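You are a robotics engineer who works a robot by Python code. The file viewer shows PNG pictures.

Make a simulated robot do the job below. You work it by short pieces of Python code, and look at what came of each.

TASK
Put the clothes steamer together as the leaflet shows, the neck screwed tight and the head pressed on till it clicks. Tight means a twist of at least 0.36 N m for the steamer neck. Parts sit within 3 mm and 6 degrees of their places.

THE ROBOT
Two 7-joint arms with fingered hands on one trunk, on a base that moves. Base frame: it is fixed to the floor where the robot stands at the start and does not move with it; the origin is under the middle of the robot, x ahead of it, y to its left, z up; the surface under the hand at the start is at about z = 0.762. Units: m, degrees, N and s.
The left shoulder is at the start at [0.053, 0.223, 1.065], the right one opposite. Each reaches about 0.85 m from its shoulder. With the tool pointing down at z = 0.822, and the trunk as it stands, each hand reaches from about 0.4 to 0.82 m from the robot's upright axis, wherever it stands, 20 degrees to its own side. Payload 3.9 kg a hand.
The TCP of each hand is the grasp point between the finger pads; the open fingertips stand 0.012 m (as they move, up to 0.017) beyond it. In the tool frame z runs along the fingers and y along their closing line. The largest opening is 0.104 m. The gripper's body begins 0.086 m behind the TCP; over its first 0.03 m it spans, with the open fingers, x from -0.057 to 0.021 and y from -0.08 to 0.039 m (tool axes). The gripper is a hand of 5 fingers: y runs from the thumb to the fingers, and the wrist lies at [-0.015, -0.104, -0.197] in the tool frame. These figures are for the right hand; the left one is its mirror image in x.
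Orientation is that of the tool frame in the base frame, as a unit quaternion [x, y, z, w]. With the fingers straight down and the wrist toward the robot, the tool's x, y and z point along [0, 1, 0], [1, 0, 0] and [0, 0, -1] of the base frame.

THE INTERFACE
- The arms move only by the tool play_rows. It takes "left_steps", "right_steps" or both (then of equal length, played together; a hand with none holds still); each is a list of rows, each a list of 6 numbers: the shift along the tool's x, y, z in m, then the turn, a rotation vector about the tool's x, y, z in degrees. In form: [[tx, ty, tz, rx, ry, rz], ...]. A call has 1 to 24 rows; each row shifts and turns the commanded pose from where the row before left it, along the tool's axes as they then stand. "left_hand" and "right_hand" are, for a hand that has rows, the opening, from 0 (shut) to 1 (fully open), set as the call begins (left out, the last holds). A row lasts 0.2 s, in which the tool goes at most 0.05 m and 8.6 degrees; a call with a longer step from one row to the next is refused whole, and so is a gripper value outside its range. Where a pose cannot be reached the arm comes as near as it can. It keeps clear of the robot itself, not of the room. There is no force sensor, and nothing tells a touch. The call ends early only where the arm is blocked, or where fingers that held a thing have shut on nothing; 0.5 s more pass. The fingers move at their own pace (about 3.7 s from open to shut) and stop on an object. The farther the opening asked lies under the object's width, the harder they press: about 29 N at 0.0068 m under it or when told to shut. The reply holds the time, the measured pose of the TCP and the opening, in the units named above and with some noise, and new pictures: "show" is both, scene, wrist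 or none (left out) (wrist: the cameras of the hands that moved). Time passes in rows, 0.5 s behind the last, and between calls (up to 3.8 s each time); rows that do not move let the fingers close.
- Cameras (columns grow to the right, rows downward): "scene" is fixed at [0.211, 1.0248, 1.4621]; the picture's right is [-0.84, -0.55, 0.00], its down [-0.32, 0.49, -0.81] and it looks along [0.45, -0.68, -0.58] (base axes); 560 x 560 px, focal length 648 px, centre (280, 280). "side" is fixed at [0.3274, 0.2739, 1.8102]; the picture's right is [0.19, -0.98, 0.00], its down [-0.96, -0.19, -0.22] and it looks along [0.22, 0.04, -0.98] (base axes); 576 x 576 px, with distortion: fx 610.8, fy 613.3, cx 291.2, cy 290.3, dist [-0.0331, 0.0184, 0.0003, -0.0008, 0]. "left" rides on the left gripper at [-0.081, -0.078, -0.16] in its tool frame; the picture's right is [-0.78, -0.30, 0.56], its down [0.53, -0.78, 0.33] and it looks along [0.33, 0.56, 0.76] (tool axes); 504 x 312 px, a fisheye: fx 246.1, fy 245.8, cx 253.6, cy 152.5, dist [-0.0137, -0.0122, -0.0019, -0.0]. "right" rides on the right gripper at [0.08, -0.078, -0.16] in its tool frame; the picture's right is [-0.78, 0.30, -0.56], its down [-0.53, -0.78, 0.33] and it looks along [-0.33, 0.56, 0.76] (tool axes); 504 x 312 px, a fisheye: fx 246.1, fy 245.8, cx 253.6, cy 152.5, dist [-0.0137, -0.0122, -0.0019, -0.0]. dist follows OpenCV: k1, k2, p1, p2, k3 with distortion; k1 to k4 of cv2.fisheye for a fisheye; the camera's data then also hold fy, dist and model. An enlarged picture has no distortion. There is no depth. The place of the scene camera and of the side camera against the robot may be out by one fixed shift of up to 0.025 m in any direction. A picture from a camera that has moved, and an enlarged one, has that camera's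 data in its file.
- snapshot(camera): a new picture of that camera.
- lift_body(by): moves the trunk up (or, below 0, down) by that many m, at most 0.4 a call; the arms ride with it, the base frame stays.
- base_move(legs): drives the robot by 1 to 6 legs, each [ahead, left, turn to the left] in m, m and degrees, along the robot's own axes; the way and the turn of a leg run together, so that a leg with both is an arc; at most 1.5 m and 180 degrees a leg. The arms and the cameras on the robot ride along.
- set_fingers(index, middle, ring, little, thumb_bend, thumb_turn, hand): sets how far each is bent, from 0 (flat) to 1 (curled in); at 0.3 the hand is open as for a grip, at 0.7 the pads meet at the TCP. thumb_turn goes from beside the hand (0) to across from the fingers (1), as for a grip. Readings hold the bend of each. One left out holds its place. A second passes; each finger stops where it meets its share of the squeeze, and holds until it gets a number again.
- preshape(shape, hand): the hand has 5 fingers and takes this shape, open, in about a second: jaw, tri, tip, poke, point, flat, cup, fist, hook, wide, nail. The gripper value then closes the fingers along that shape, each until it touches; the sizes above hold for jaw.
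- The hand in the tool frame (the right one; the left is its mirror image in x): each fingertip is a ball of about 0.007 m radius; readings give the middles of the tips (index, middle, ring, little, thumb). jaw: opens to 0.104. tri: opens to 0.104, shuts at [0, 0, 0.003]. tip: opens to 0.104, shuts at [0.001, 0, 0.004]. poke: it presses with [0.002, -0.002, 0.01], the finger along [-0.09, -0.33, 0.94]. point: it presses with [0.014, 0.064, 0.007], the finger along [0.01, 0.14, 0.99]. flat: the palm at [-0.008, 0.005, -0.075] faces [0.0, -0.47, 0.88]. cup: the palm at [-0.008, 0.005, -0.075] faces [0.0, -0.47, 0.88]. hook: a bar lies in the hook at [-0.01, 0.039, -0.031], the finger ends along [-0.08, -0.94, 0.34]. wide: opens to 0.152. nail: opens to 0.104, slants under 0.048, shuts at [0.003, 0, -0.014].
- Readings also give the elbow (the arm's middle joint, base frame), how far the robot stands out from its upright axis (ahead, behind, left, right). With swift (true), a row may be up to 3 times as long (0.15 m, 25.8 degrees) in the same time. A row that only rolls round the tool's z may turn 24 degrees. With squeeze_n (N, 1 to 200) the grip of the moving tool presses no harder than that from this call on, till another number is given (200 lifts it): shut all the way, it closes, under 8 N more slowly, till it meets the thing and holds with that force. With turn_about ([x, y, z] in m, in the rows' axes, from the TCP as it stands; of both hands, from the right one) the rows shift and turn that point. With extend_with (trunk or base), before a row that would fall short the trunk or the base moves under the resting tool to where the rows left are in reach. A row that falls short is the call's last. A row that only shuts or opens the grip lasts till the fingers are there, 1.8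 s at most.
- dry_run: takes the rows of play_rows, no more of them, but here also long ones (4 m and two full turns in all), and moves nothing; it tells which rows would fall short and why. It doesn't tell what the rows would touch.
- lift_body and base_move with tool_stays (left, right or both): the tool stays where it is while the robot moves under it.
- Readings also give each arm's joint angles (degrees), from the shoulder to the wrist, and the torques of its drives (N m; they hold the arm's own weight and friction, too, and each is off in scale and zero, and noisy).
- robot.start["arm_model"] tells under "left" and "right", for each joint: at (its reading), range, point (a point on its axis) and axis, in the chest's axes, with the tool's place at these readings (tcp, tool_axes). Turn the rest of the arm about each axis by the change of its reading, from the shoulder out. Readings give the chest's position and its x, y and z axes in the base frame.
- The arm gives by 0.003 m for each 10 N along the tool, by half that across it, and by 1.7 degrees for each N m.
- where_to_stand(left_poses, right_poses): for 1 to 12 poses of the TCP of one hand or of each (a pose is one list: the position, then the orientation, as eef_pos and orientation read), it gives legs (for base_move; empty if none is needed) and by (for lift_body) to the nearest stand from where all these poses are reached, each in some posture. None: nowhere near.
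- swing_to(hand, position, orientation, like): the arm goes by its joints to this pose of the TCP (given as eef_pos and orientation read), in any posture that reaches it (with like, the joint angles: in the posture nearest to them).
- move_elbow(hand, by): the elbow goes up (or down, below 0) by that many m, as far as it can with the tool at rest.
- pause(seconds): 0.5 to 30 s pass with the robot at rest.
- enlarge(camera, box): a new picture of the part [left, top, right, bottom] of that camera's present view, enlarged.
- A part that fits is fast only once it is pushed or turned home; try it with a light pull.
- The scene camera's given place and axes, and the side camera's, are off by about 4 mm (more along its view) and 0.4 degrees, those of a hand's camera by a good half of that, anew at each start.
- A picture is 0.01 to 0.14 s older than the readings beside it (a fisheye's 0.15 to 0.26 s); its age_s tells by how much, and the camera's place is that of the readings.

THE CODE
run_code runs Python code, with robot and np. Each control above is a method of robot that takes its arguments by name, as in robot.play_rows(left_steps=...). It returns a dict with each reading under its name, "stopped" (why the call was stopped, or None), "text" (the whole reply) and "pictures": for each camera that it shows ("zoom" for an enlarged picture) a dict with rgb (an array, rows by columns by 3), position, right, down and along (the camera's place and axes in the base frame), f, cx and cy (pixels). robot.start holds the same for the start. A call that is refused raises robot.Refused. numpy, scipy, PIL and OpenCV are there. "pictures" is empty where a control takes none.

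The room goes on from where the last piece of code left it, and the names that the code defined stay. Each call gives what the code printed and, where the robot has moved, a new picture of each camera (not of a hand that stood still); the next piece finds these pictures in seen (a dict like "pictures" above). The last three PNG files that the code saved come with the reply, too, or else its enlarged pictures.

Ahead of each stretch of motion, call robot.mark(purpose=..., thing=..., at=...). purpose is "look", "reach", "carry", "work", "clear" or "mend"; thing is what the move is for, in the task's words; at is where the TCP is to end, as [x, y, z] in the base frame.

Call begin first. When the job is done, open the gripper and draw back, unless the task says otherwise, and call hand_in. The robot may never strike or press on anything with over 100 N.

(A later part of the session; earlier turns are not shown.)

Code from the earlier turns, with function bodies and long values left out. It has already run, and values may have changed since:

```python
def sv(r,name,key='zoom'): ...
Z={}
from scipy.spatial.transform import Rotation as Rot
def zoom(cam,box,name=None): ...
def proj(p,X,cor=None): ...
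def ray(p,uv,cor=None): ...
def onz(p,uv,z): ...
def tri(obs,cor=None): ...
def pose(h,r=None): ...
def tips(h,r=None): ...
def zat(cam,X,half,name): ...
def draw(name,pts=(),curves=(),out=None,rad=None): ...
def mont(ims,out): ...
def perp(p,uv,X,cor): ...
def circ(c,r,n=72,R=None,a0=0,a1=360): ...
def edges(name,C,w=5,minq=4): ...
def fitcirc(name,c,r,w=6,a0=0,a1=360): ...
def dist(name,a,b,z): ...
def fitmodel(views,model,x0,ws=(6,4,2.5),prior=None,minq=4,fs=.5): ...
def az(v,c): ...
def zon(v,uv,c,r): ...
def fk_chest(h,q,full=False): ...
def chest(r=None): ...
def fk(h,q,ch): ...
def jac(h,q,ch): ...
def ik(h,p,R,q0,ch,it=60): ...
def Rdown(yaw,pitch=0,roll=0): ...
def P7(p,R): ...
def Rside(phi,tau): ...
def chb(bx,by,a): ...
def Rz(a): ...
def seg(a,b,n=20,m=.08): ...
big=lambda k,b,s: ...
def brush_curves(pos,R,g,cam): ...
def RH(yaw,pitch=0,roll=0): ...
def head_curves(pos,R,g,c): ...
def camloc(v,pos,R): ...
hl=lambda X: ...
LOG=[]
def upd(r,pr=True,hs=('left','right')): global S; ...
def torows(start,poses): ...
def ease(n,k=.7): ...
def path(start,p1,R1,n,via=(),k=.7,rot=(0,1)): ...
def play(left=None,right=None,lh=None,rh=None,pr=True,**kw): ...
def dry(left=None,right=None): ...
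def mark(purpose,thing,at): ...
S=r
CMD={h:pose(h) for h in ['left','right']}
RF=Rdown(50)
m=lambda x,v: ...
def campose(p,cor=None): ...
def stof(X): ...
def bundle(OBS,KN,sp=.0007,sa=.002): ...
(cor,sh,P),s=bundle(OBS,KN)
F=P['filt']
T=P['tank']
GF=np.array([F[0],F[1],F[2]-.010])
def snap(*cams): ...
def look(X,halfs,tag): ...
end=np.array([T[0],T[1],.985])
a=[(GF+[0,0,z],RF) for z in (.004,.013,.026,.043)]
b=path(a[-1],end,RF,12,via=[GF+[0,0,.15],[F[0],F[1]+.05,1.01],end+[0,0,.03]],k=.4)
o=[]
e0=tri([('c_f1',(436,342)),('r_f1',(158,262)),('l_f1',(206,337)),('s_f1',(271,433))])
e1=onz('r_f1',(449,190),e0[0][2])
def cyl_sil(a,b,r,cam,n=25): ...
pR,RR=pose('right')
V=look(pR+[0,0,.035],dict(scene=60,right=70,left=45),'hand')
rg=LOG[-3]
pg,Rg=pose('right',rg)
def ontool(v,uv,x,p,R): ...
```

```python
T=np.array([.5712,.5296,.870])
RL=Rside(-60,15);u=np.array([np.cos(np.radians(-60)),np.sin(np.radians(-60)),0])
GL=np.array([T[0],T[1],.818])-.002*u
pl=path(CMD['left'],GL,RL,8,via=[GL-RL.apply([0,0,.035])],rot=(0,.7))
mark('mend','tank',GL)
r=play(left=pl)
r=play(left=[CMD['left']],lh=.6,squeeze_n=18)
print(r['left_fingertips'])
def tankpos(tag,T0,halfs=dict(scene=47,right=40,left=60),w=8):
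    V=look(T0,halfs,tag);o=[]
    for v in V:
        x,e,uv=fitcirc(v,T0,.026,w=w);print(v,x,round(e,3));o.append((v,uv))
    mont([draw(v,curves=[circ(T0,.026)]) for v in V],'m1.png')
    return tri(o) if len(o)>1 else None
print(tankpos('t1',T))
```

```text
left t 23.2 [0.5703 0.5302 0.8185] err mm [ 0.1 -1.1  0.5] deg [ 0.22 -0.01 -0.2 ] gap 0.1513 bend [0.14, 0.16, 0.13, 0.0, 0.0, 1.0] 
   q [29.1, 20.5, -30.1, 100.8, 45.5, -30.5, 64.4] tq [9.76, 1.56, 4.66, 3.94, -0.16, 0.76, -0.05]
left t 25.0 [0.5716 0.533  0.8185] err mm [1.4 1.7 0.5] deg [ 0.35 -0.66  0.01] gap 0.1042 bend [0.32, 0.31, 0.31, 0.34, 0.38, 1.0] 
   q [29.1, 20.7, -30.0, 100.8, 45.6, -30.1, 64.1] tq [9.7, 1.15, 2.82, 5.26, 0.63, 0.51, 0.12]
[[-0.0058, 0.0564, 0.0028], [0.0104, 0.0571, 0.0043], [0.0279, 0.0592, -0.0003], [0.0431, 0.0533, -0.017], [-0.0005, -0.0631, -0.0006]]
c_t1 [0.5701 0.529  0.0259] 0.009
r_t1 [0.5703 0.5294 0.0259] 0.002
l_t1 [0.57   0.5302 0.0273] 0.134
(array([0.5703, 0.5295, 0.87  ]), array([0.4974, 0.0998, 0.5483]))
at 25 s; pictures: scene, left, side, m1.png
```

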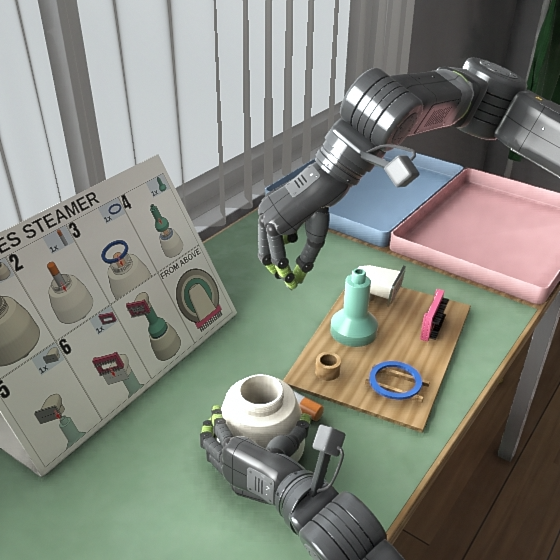

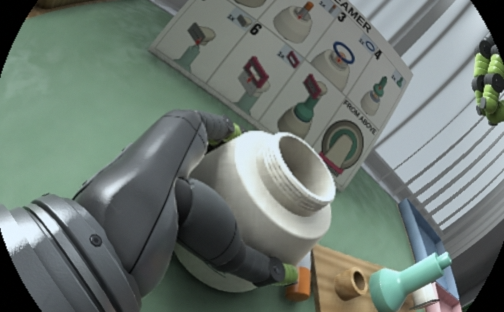

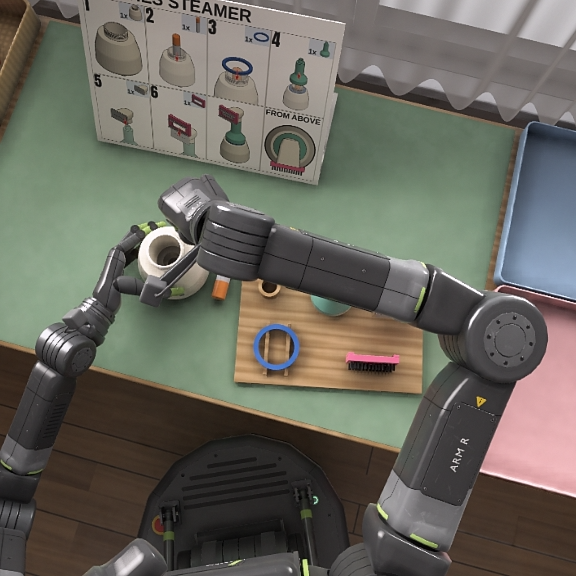

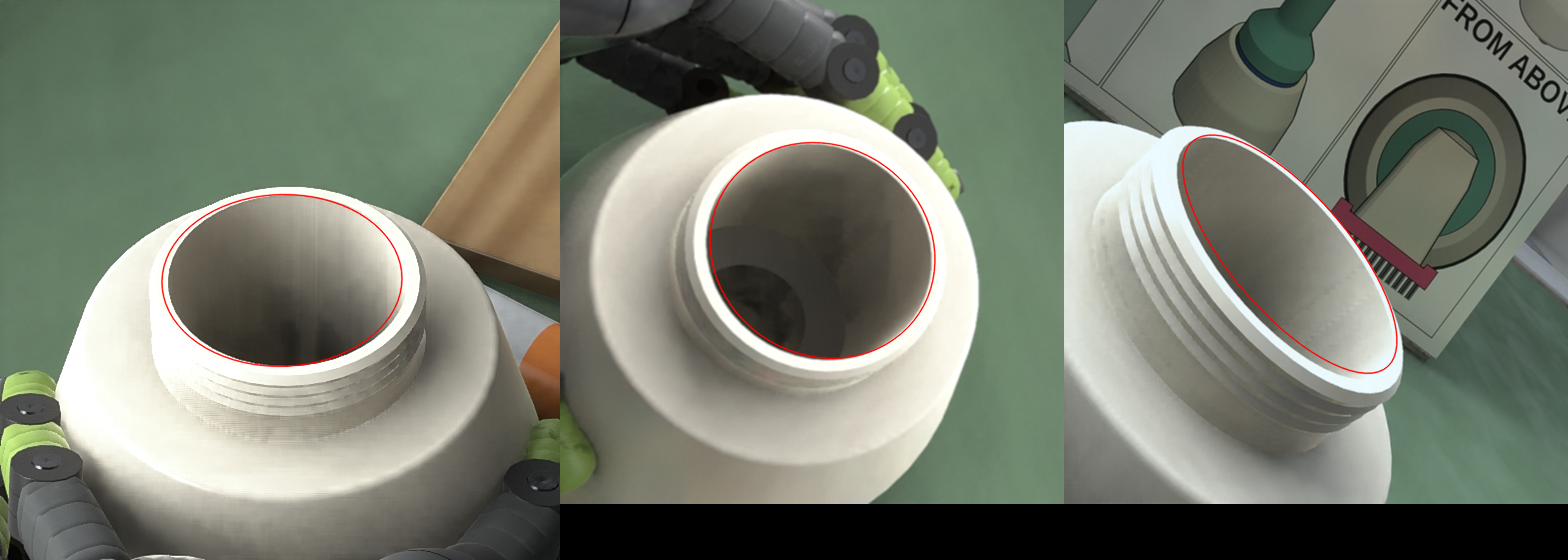

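```python
def wrench(h,r1,r0,lam=None):
    p,R,J,_=jac(h,r1[h+'_joint angles'],chest(r1))
    d=np.array(r1[h+'_joint torques'])-np.array(r0[h+'_joint torques']);sg=np.array([.6,.6,.4,.5,.12,.12,.08])
    A=J.T/sg[:,None];pri=np.diag(1/np.array([20,20,20,.5,.5,.5]))
    return np.linalg.lstsq(np.vstack([A,pri]),np.r_[d/sg,np.zeros(6)],rcond=None)[0]
print('hand exerts',wrench('left',LOG[-1],LOG[-2]))
def fitfil(V,y0,yaw0=-2.6,z=.7735,ws=(10,6,3)):
    def m(x,v):
        a=np.array([.529,x[0],z]);d=np.array([np.cos(np.radians(x[1])),np.sin(np.radians(x[1])),0]);L=.1 if v[0]=='r' else .036
        return cyl_sil(a+.003*d,a+L*d,.012,campose(Z[v])[0])
    x,e=fitmodel(V,m,[y0,yaw0],ws=ws,prior=[.01,5]);return x,e,m
V=look([.57,.443,.775],dict(side=48,right=45),'f3')
for v,y in (('s_f1',.4432),('r_f1',.4432),('s_f3',.4395),('r_f3',.4395)):
    x,e,m=fitfil([v],y);print(v,x,e)
mont([draw(v,curves=m(x,v)) for v in V],'m2.png')
print('board bottom edge z',[ (lambda t,d:(t+d*((P['BFL']-t)@Rz(7.7).apply([0,1,0]))/(d@Rz(7.7).apply([0,1,0])))[2])(*ray(Z['c_f1'],uv)) for uv in [(400,213),(400,235)]])
```

```text
hand exerts [-3.9223 -2.2327  1.2851 -0.1823  0.1779 -0.3054]
s_f1 [ 0.4428 -2.5123] [0.0422 0.2108]
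r_f1 [ 0.4437 -2.5907] [0.2637 0.469 ]
s_f3 [ 0.4429 -2.474 ] [0.1258 0.1841]
r_f3 [ 0.443  -2.6042] [0.2537 0.4803]
board bottom edge z [np.float64(0.7695678333868404), np.float64(0.7619101111430349)]
at 25 s; pictures: m2.png
```

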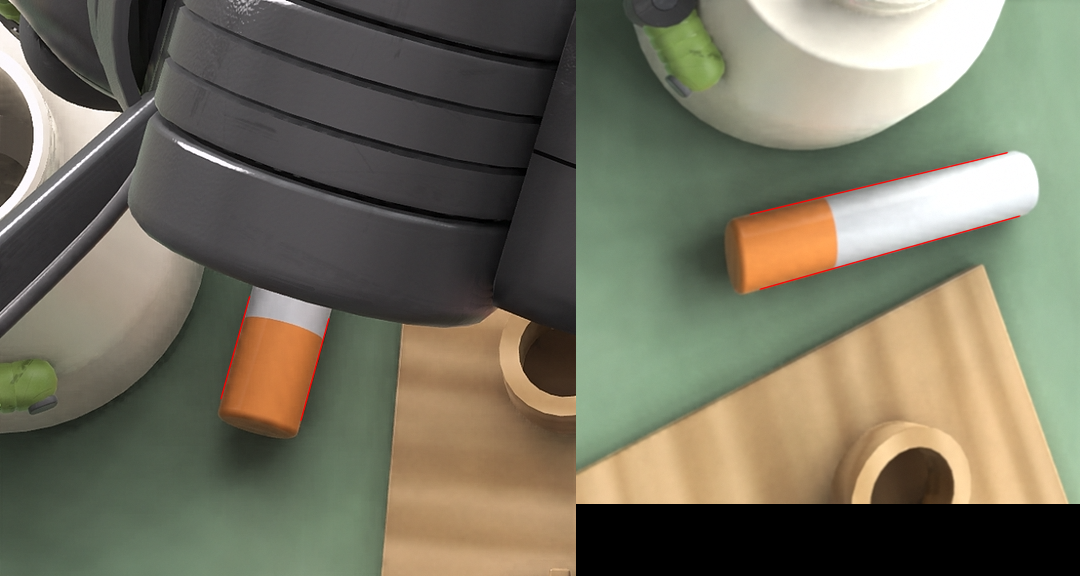

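```python
SH=np.array([.004,.032,0])
mark('mend','tank',GL+SH)
LFREE=LOG[-2]
r=play(left=[(GL+[.0003,.0003,.002],RL),(GL+[.0005,.001,.0045],RL)])
print('hand exerts',wrench('left',r,LFREE),r['left_fingertips'])
print(tankpos('t2',T+[-.001,0,.002],halfs=dict(scene=47,right=40),w=12))
```

```text
left t 25.9 [0.571  0.5335 0.82  ] err mm [ 0.3  1.2 -2.5] deg [ 0.09 -0.33  0.13] gap 0.1062 bend [0.32, 0.33, 0.32, 0.36, 0.38, 0.97] 
   q [29.0, 20.6, -29.7, 101.1, 45.4, -30.7, 64.6] tq [11.97, 0.48, 4.08, 6.1, 0.4, 1.16, -0.01]
hand exerts [-0.6254 -2.0693  4.1401  0.1159  0.2211 -0.3325] [[-0.006, 0.0555, 0.0041], [0.0114, 0.0574, 0.0043], [0.0279, 0.0579, 0.0001], [0.0425, 0.0507, -0.0161], [0.0005, -0.064, -0.0018]]
c_t2 [0.568  0.5279 0.0271] 0.127
r_t2 [0.569  0.5275 0.0257] 0.002
(array([0.5687, 0.5275, 0.8716]), array([0.4455, 0.4455]))
at 26 s; pictures: scene, side, m1.png
```

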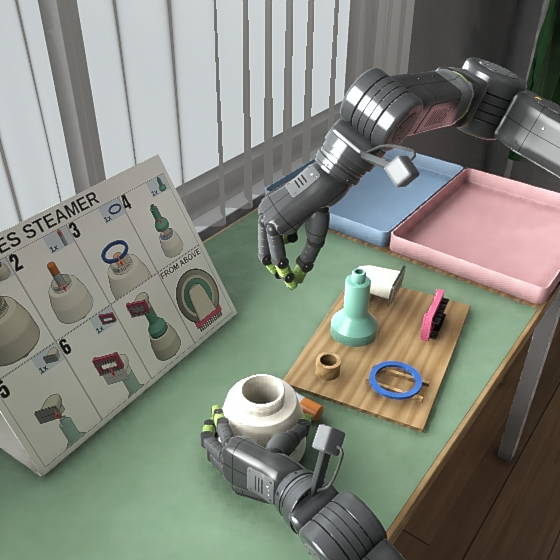

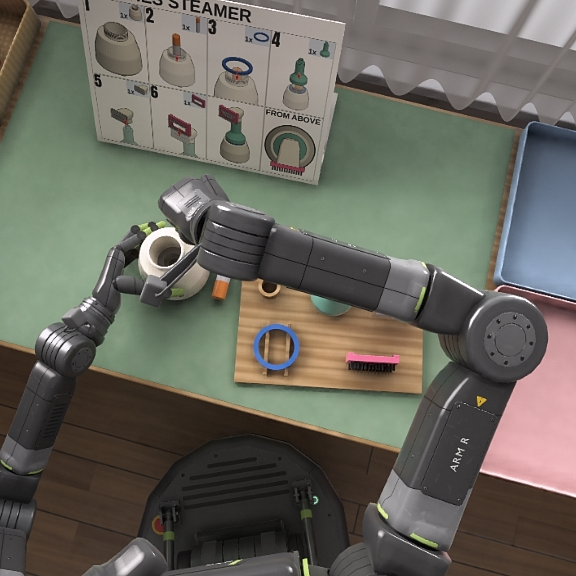

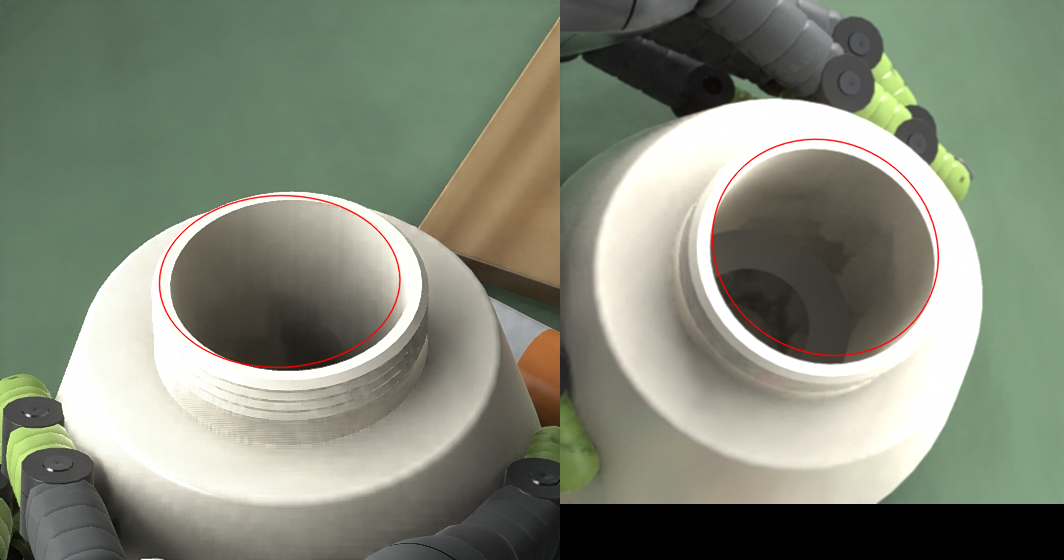

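```python
FD=np.array([np.cos(np.radians(-2.5)),np.sin(np.radians(-2.5)),0]);FE=np.array([.529,.4429,.7738])
print(onz('s_f3',(258,424),.7738),onz('c_f1',(436,342),.7738))
RP=Rdown(87.5,0,-42);GP=FE+.018*FD+[0,0,.0009]-RP.apply([0,0,.004])
preP=GP+[-.012,0,.03]
GL2=GL+SH+[.002,.002,0]
pl=path(CMD['left'],GL2,RL,8,via=[GL+[0,0,.006]+.3*SH,GL2+[0,0,.007]])
pr_=path(CMD['right'],preP,RP,15,via=[preP+[-.02,-.02,.12]])
dT=RP.inv().apply(FD)
RI=Rz(-42)*Rot.from_rotvec(np.cross(FD,[0,0,-1])*np.pi/2)*RP;print(RI.apply(dT),RI.as_matrix())
T2=T+SH
q=S['right_joint angles']
full=pr_+[(GP,RP)]+path((GP,RP),[T2[0],T2[1],.975],RI,16,via=[GP+[0,0,.22],[.555,.48,1.02]],rot=(.05,.8))+[(np.array([T2[0],T2[1],.885]),RI)]
for p,R in full[::2]:
    q,e,pts=ik('right',p,R,q,chest(),12);print(p.round(3),'grey',(p+R.apply(dT*.086)).round(3),q.round(),pts[3][0].round(2),pts[5][0].round(2),round(e,4))
dry(right=full[2::2])
```

```text
[0.5283 0.4427 0.7738] [0.5281 0.4428 0.7738]
[-0.  0. -1.] [[-0.4773  0.7009 -0.53  ]
 [ 0.469   0.7133  0.5209]
 [ 0.7431 -0.     -0.6691]]
[0.562 0.457 1.002] grey [0.614 0.416 0.947] [113.  35. -84. 103.  80. -73.  39.] [0.48 0.07 1.14] [0.5  0.37 1.2 ] 0.0
[0.552 0.45  0.984] grey [0.611 0.411 0.934] [112.  37. -86. 108.  76. -71.  38.] [0.48 0.06 1.13] [0.48 0.36 1.18] 0.0
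[0.54  0.442 0.956] grey [0.607 0.408 0.914] [110.  39. -88. 115.  68. -69.  37.] [0.48 0.06 1.12] [0.46 0.36 1.15] 0.0
[0.531 0.437 0.921] grey [0.605 0.408 0.888] [107.  40. -92. 121.  59. -67.  36.] [0.48 0.05 1.1 ] [0.44 0.35 1.11] 0.0
[0.527 0.435 0.884] grey [0.607 0.413 0.86 ] [103.  40. -96. 125.  47. -65.  35.] [0.48 0.05 1.08] [0.42 0.35 1.06] 0.0
[0.527 0.437 0.85 ] grey [0.611 0.421 0.835] [  99.   39. -100.  126.   36.  -64.   33.] [0.48 0.05 1.06] [0.41 0.35 1.02] 0.0
[0.53  0.44  0.823] grey [0.615 0.431 0.817] [  95.   39. -103.  125.   27.  -62.   30.] [0.48 0.06 1.04] [0.41 0.34 0.99] 0.0
[0.532 0.442 0.808] grey [0.618 0.438 0.808] [  93.   38. -105.  125.   21.  -61.   27.] [0.48 0.06 1.03] [0.41 0.34 0.96] 0.0
[0.544 0.442 0.786] grey [0.63  0.438 0.784] [  90.   39. -105.  121.   19.  -57.   27.] [0.48 0.06 1.02] [0.42 0.34 0.94] 0.0
[0.544 0.443 0.815] grey [0.628 0.433 0.796] [  93.   42. -100.  120.   34.  -53.   28.] [0.48 0.04 1.04] [0.45 0.34 0.99] 0.0
[0.545 0.444 0.856] grey [0.619 0.43  0.815] [ 98.  44. -95. 117.  56. -48.  27.] [0.47 0.03 1.06] [0.48 0.33 1.04] 0.0
[0.546 0.449 0.905] grey [0.604 0.433 0.843] [101.  46. -90. 111.  79. -47.  25.] [0.47 0.02 1.08] [0.52 0.31 1.08] 0.0
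[0.549 0.46  0.954] grey [0.585 0.448 0.877] [102.  46. -85. 103.  97. -48.  26.] [0.47 0.02 1.08] [0.56 0.31 1.12] 0.0
[0.557 0.49  0.991] grey [0.572 0.484 0.907] [101.  42. -81.  94. 108. -48.  31.] [0.48 0.04 1.08] [0.59 0.32 1.13] 0.0
[0.567 0.529 0.99 ] grey [0.567 0.529 0.904] [ 97.  36. -80.  87. 112. -46.  34.] [0.49 0.07 1.06] [0.61 0.34 1.11] 0.0
[0.573 0.555 0.979] grey [0.573 0.555 0.893] [ 96.  32. -80.  82. 110. -45.  33.] [0.49 0.1  1.06] [0.61 0.37 1.1 ] 0.0
[0.575 0.562 0.885] grey [0.575 0.562 0.799] [ 86.  30. -81.  80. 108. -39.  26.] [0.49 0.1  1.  ] [0.61 0.38 1.01] 0.0
every row is in reach
right fingertips at the last pose, as now bent (base frame): [[0.572, 0.57, 0.89], [0.58, 0.561, 0.877], [0.616, 0.513, 0.908], [0.624, 0.504, 0.904], [0.571, 0.559, 0.884]]
at 26 s; pictures: scene, side
```

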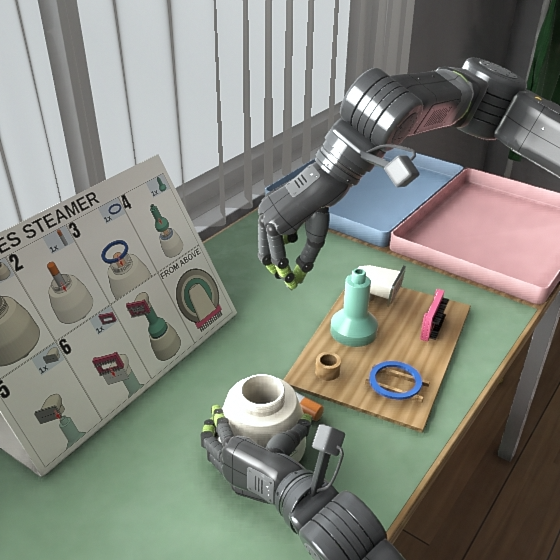

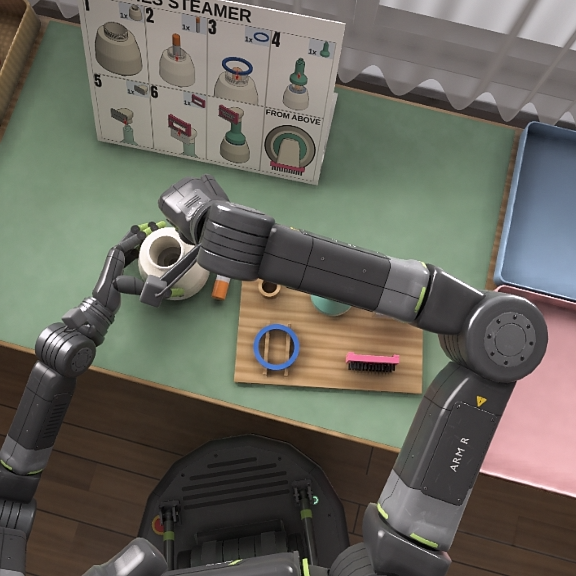

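```python
mark('mend','tank',GL2)
r=play(left=pl)
print('hand exerts',wrench('left',r,LFREE),r['left_fingertips'])
print(tankpos('t3',T+SH-[.002,.002,0],halfs=dict(scene=47,right=40,side=48),w=10))
```

```text
left t 27.8 [0.5761 0.564  0.8225] err mm [-0.1 -1.3  4.5] deg [-0.09 -0.86 -0.24] gap 0.1058 bend [0.34, 0.35, 0.34, 0.4, 0.17, 0.97] 
   q [32.0, 25.6, -31.1, 97.9, 55.5, -27.4, 59.6] tq [11.59, 5.18, 6.66, 2.57, -0.22, 1.07, 0.04]
hand exerts [-0.8818  6.8308  1.1618 -0.113   0.1111 -0.5711] [[-0.006, 0.0524, 0.0052], [0.0108, 0.053, 0.005], [0.0266, 0.054, 0.0009], [0.0433, 0.0478, -0.0143], [-0.0012, -0.0658, -0.002]]
c_t3 [0.5722 0.5573 0.0259] 0.109
r_t3 [0.5722 0.5575 0.0259] 0.064
s_t3 [0.5719 0.5582 0.0259] 0.07
(array([0.5719, 0.5577, 0.8705]), array([0.0397, 0.4021, 0.4053]))
at 28 s; pictures: scene, left, side, m1.png
```

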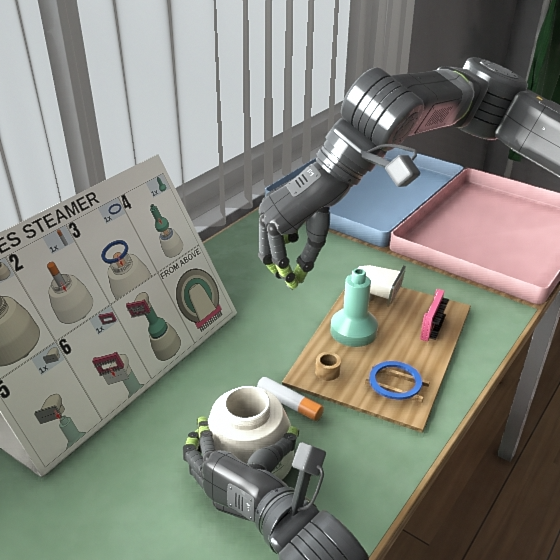

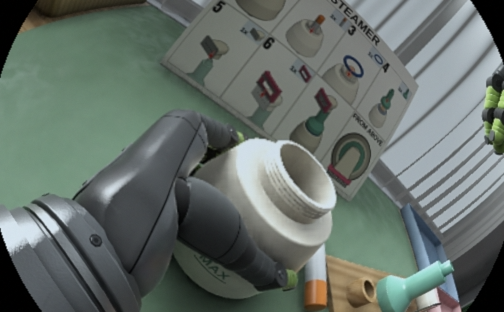

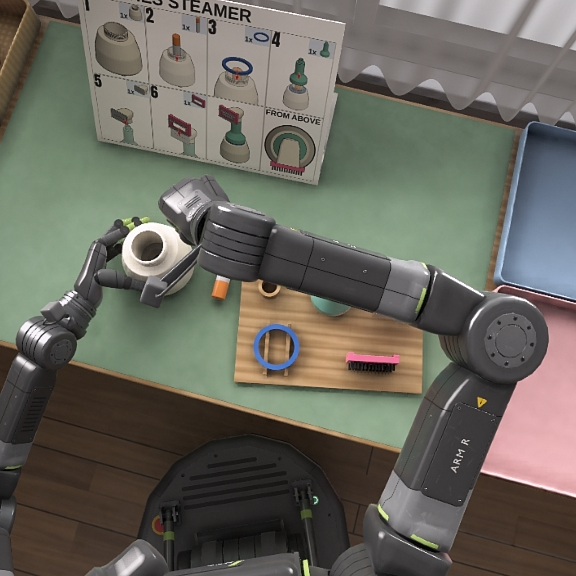

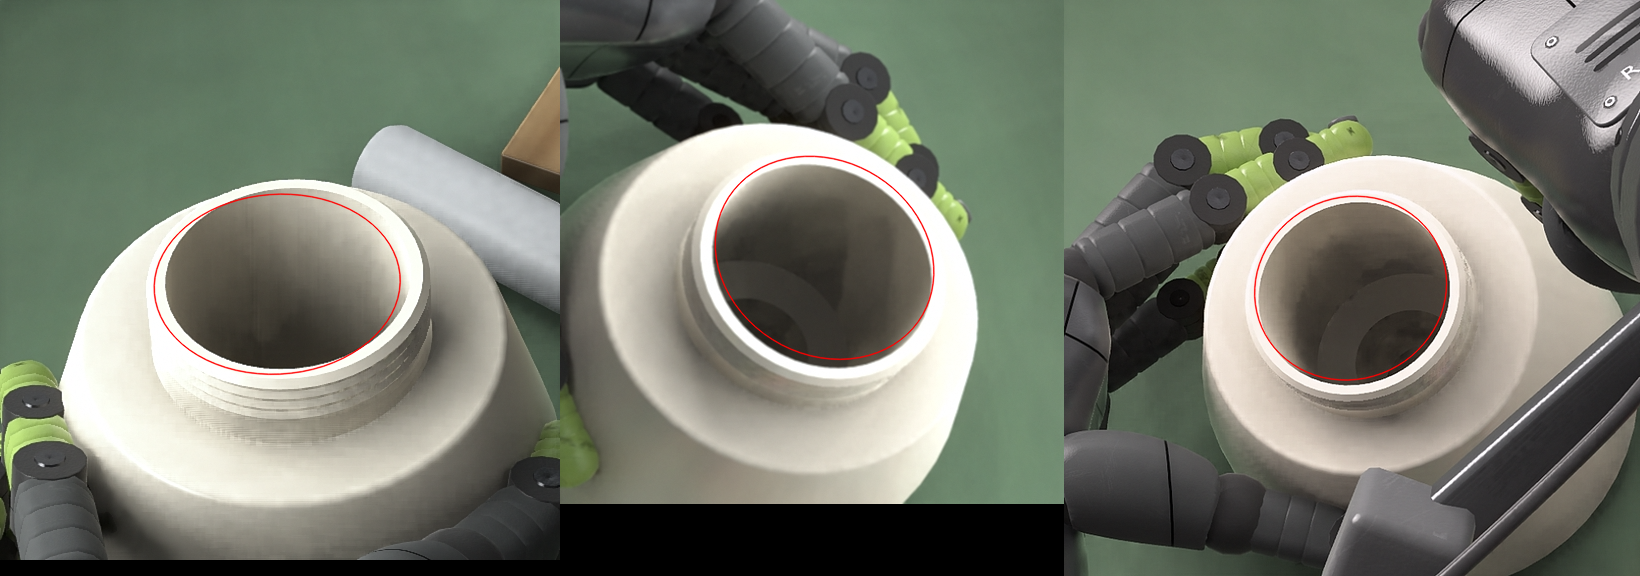

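```python
FE=np.array([.5283,.4429,.7738]);GP=FE+.018*FD+[0,0,.0009]-RP.apply([0,0,.004]);preP=GP+[-.009,0,.024]
mark('mend','filter',GP)
r=play(right=path(CMD['right'],preP,RP,15,via=[preP+[-.03,-.02,.12]]),rh=.37)
upd(r,hs=('left',));print('L exerts',wrench('left',r,LFREE),r['left_fingertips']);print(tips('right'))
print(tankpos('t4',np.array([.5719,.5577,.870]),halfs=dict(scene=47,side=48),w=10))
V=look(GP+[0,0,.01],dict(scene=47,right=45,left=40),'f4')
mont([draw(v,tips('right')[[0,1,4]],curves=cyl_sil(FE,FE+.104*FD,.012,campose(Z[v])[0]),rad=.007) for v in V],'m2.png')
```

```text
right t 31.2 [0.5344 0.4421 0.8029] err mm [-0.2 -0.1  1.2] deg [0.33 0.01 0.05] gap 0.0392 bend [0.55, 0.55, 0.95, 0.96, 0.54, 1.0] 
   q [93.5, 38.7, -106.7, 124.0, 19.4, -58.9, 28.9] tq [13.88, 0.29, 7.41, 1.28, -0.9, 0.14, -0.01]
left t 31.2 [0.5759 0.5643 0.8223] err mm [-0.3 -1.   4.3] deg [ 0.18 -0.72 -0.28] gap 0.1064 bend [0.34, 0.35, 0.34, 0.37, 0.17, 0.97] 
   q [31.9, 25.6, -31.1, 97.7, 55.5, -27.2, 59.5] tq [12.3, 5.07, 6.3, 2.45, -0.28, 0.97, 0.1]
L exerts [ 1.6011  5.9358  1.298  -0.0279  0.3623 -0.5729] [[-0.006, 0.0524, 0.0052], [0.0106, 0.0522, 0.0049], [0.0266, 0.054, 0.0009], [0.0417, 0.0504, -0.016], [-0.0003, -0.0671, -0.0022]]
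[[0.532  0.4682 0.7938]
 [0.5447 0.4676 0.8063]
 [0.5156 0.4352 0.8612]
 [0.5187 0.4336 0.874 ]
 [0.5346 0.4157 0.8003]]
c_t4 [0.5707 0.5563 0.0259] 0.052
s_t4 [0.5707 0.5566 0.0259] 0.006
(array([0.5706, 0.5565, 0.8703]), array([0.0374, 0.0374]))
at 31 s; pictures: scene, right, side, m1.png, m2.png
```

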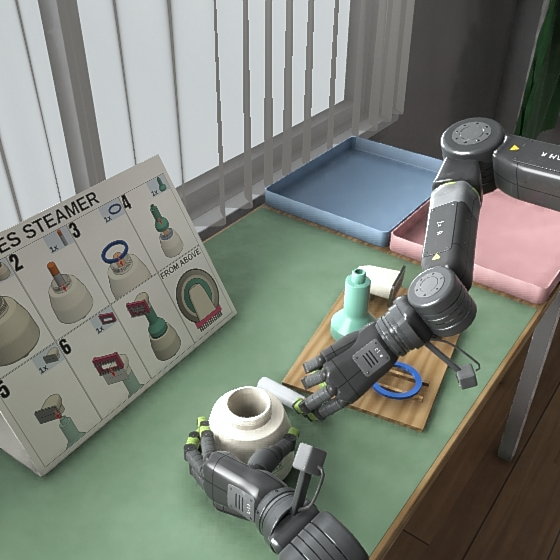

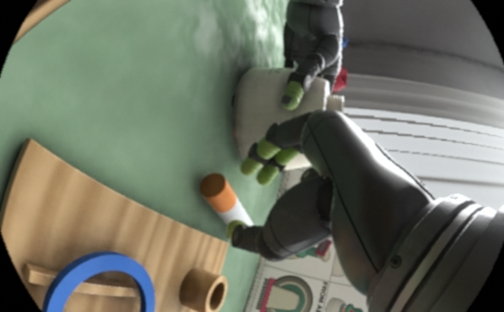

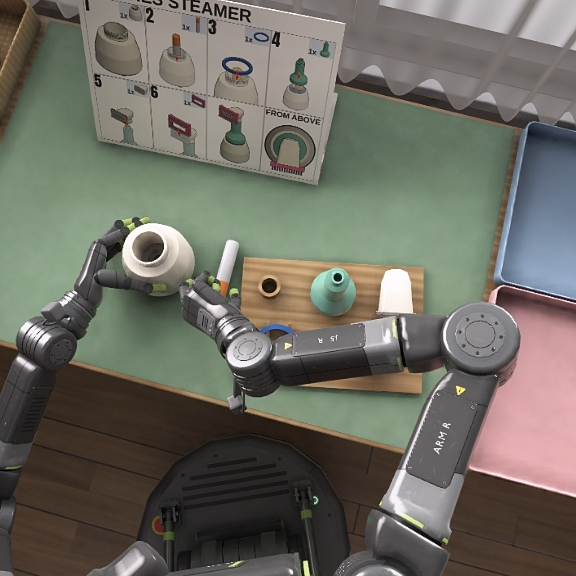

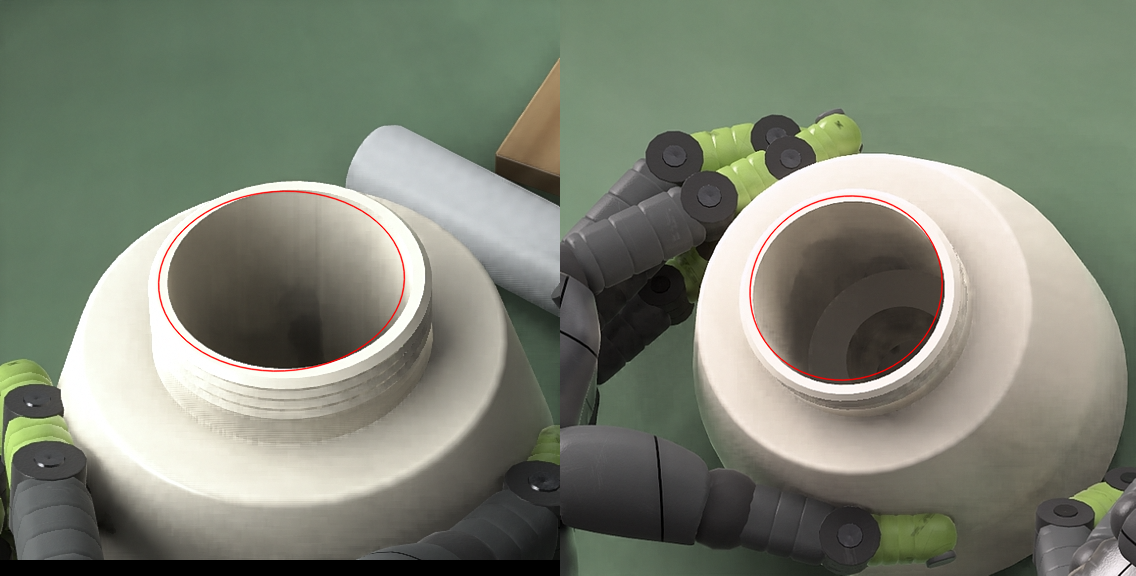

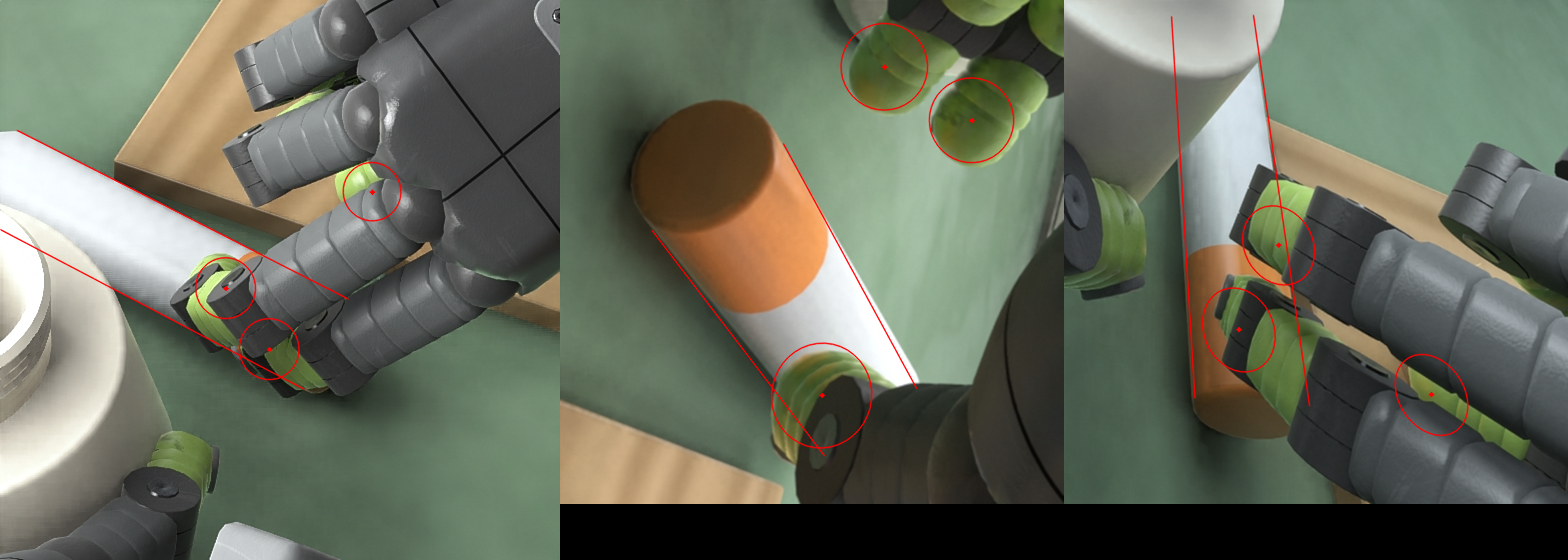

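```python
GPc=GP+[0,0,-.0008]
r=play(right=path(CMD['right'],GPc,RP,4));print(tips('right')[[0,1,4]]);RFREE=r
if abs(tips('right')[4][2]-.7747)<.0012:
    r=play(right=[CMD['right']],rh=.185,squeeze_n=6);print(r['right_fingertips']);print(tips('right')[[0,1,4]])
V=look(GP,dict(side=48,right=45,left=40),'f5')
mont([draw(v,curves=cyl_sil(FE,FE+.104*FD,.012,campose(Z[v])[0])) for v in V],'m2.png')
print(tankpos('t5',np.array([.570,.556,.870]),halfs=dict(scene=47,side=48),w=8))
```

```text
right t 32.4 [0.5452 0.4409 0.7785] err mm [ 1.6 -1.3  1.6] deg [-0.04 -0.09  0.03] gap 0.039 bend [0.56, 0.55, 0.95, 0.96, 0.54, 1.0] 
   q [90.5, 38.4, -107.4, 120.7, 16.2, -56.6, 28.9] tq [13.16, 0.8, 7.2, 1.83, -0.71, 0.14, 0.0]
[[0.5428 0.4669 0.7692]
 [0.5555 0.4664 0.7818]
 [0.5454 0.4145 0.776 ]]
c_t5 [0.5706 0.5564 0.0259] 0.043
s_t5 [0.5706 0.5567 0.0259] 0.009
(array([0.5704, 0.5566, 0.8703]), array([0.0472, 0.0472]))
at 32 s; pictures: scene, right, side, m2.png, m1.png
```

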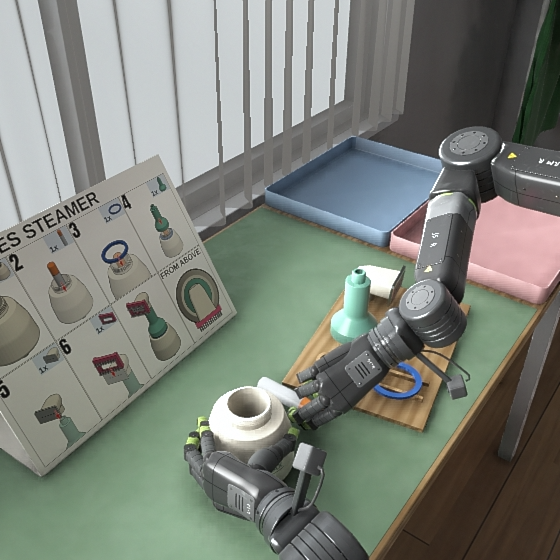

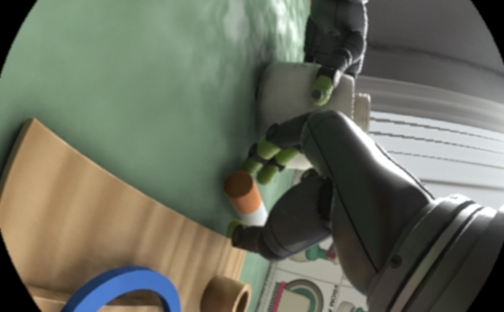

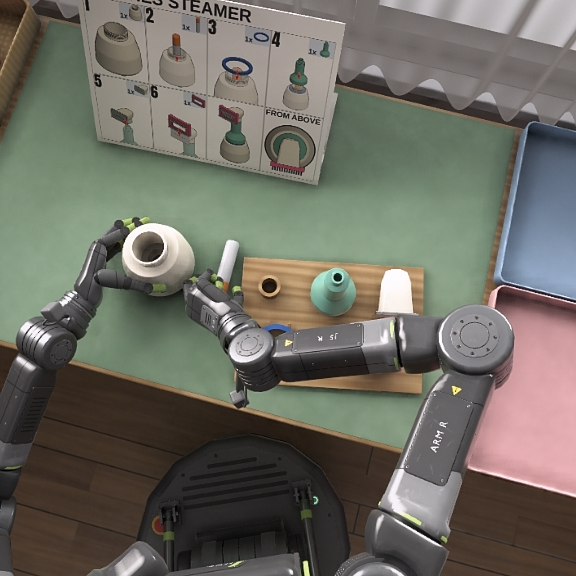

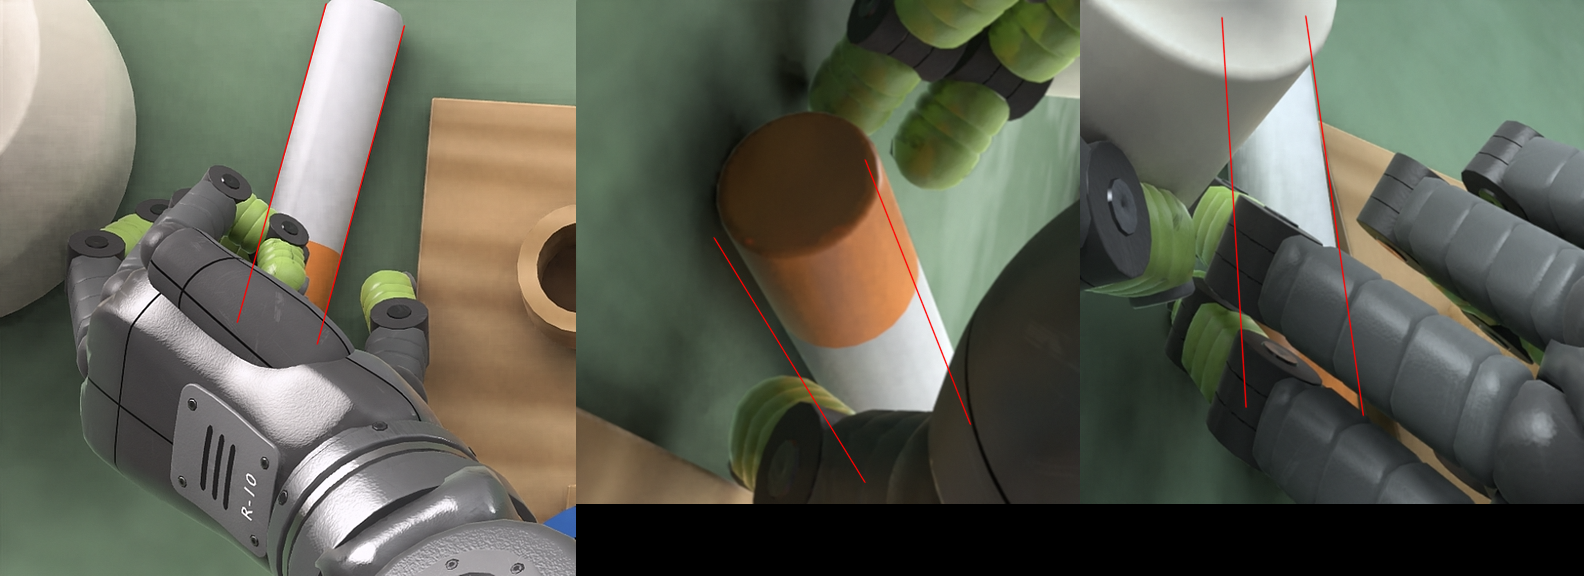

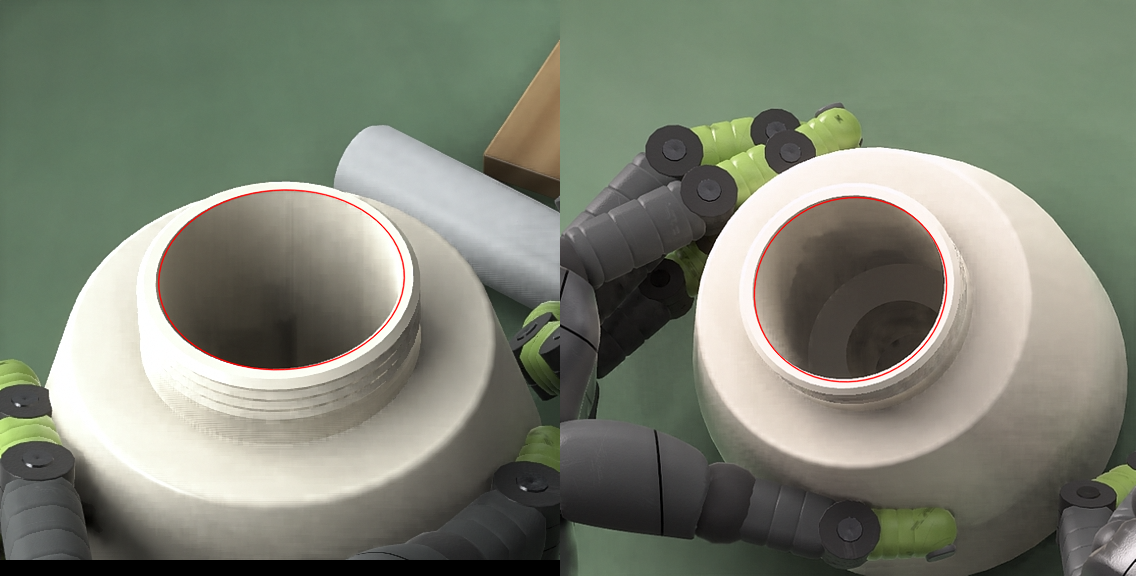

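```python
T=np.array([.5705,.5566,.8702])
for v,c in (('s_tank',P['tank']),('s_t5',T)):
    m=lambda x,v:[circ([x[0],x[1],.803],x[2],40,None,-10,110),circ([x[0],x[1],.803],x[3],40,None,-10,110)]
    print(v,fitmodel([v],m,[c[0],c[1],.0148,.026],ws=(6,4,3),minq=1.5,prior=[.01,.01,.0003,.0001]),c)
r=play(right=[CMD['right']],rh=.185,squeeze_n=6);print(r['right_fingertips']);print(tips('right')[[0,1,4]])
V=look(GP,dict(side=48,right=45,left=40),'f5')
mont([draw(v,curves=cyl_sil(FE,FE+.104*FD,.012,campose(Z[v])[0])) for v in V],'m2.png')
```

```text
s_tank (array([0.572 , 0.5304, 0.0154, 0.0266]), array([0.2321, 0.3102])) [0.5711 0.5294 0.8699]
s_t5 (array([0.5713, 0.5577, 0.0152, 0.0263]), array([0.2266, 0.2795])) [0.5705 0.5566 0.8702]
right t 33.8 [0.5451 0.4409 0.7784] err mm [ 1.5 -1.3  1.5] deg [-0.04 -0.09  0.03] gap 0.0223 bend [0.62, 0.64, 0.98, 0.99, 0.61, 1.0] 
   q [90.4, 38.4, -107.4, 120.7, 16.2, -56.6, 28.9] tq [13.55, 0.53, 6.59, 2.07, -0.51, 0.1, 0.05]
[[0.0076, 0.0186, 0.004], [-0.0085, 0.016, 0.0028], [-0.0252, -0.0073, -0.0598], [-0.0359, -0.0076, -0.0664], [-0.0001, -0.0178, 0.0016]]
[[0.5429 0.4596 0.7703]
 [0.554  0.4565 0.782 ]
 [0.5455 0.4231 0.7773]]
at 34 s; pictures: scene, right, side, m2.png
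```

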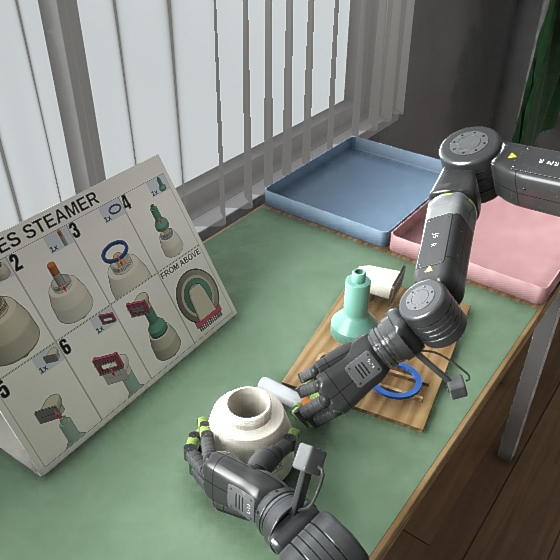

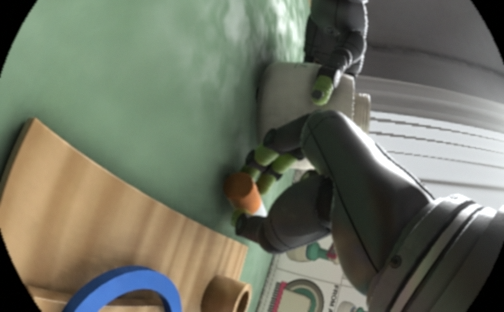

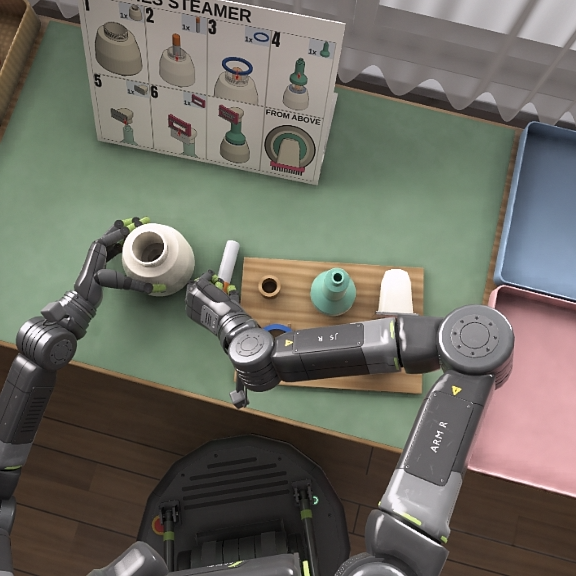

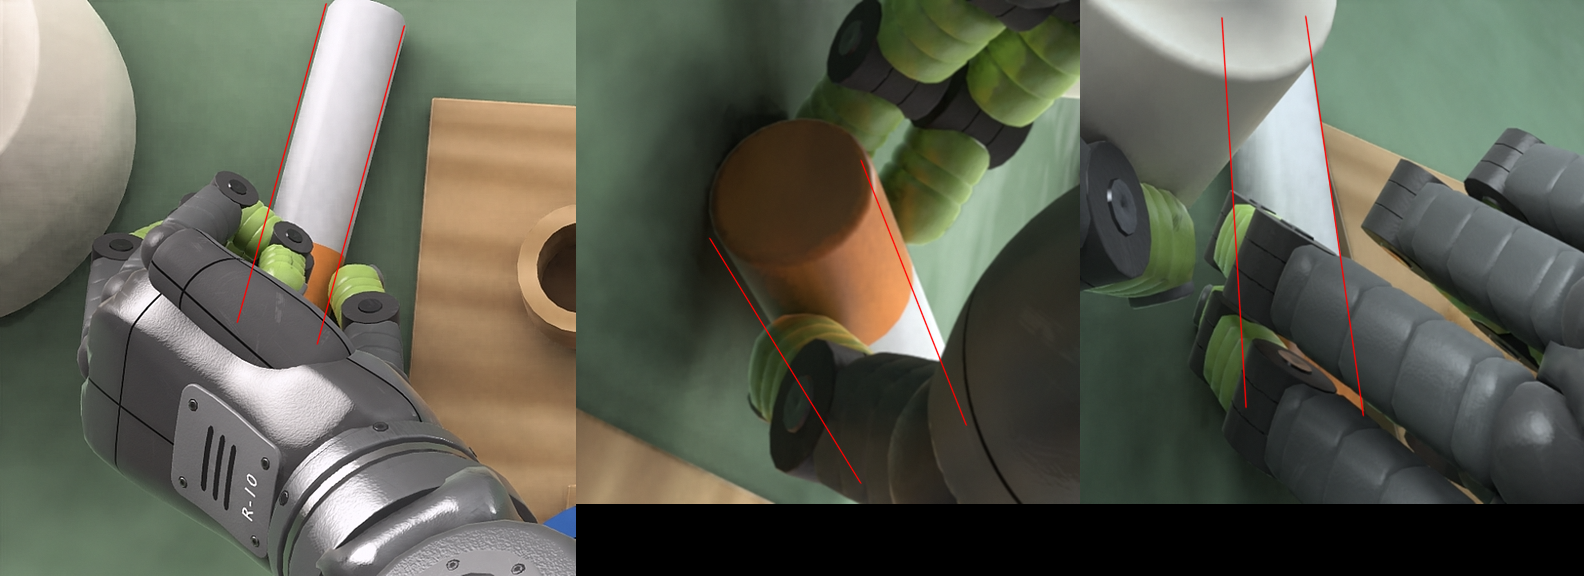

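```python
endF=np.array([T[0],T[1],.972])-RI.apply([0,0,.004])
carry=path(CMD['right'],endF,RI,16,via=[GP+[0,0,.22],[.555,.48,1.02]],rot=(0,.75))
print([(p+R.apply(dT*.086+[0,0,.004])).round(3) for p,R in carry]);print(np.linalg.norm(np.array(torows(CMD['right'],carry))[:,3:],axis=1).max())
carry=path(CMD['right'],endF,RI,17,via=[GP+[0,0,.22],[.555,.48,1.02]],rot=(0,.85))
print(np.linalg.norm(np.array(torows(CMD['right'],carry))[:,3:],axis=1).max())
mark('carry','filter',[T[0],T[1],.887])
r=play(right=carry[:4]);print(r['right_fingertips'])
pR,RR=pose('right')
V=look(pR+RR.apply(dT*.025),dict(scene=47,right=50,left=45),'f6')
E0=RP.inv().apply(FE-pose('right',LOG[-2])[0])
mont([draw(v,curves=cyl_sil(pR+RR.apply(E0),pR+RR.apply(E0+.104*dT),.012,campose(Z[v])[0])) for v in V],'m2.png')
```

```text
[array([0.631, 0.436, 0.774]), array([0.63 , 0.433, 0.777]), array([0.626, 0.431, 0.782]), array([0.621, 0.429, 0.79 ]), array([0.613, 0.429, 0.8  ]), array([0.604, 0.431, 0.813]), array([0.594, 0.435, 0.829]), array([0.584, 0.441, 0.847]), array([0.574, 0.45 , 0.866]), array([0.566, 0.464, 0.886]), array([0.561, 0.483, 0.901]), array([0.558, 0.507, 0.905]), array([0.563, 0.525, 0.902]), array([0.566, 0.539, 0.896]), array([0.569, 0.55 , 0.89 ]), array([0.57 , 0.557, 0.886])]
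9.692791054864001
8.074502863430922
right t 35.1 [0.5445 0.4416 0.8272] err mm [ 0.7 -1.4 -0.3] deg [ 0.19 -0.04 -0.08] gap 0.0215 bend [0.62, 0.65, 1.0, 1.0, 0.62, 1.0] 
   q [98.5, 43.2, -101.9, 118.5, 43.9, -47.5, 31.0] tq [14.23, -0.1, 7.83, 0.75, -0.71, 0.43, 0.03]
[[0.0087, 0.0171, 0.0042], [-0.0091, 0.0154, 0.0027], [-0.0253, -0.0062, -0.0617], [-0.0377, -0.006, -0.0676], [-0.0001, -0.0178, 0.0016]]
at 35 s; pictures: scene, right, side, m2.png
```

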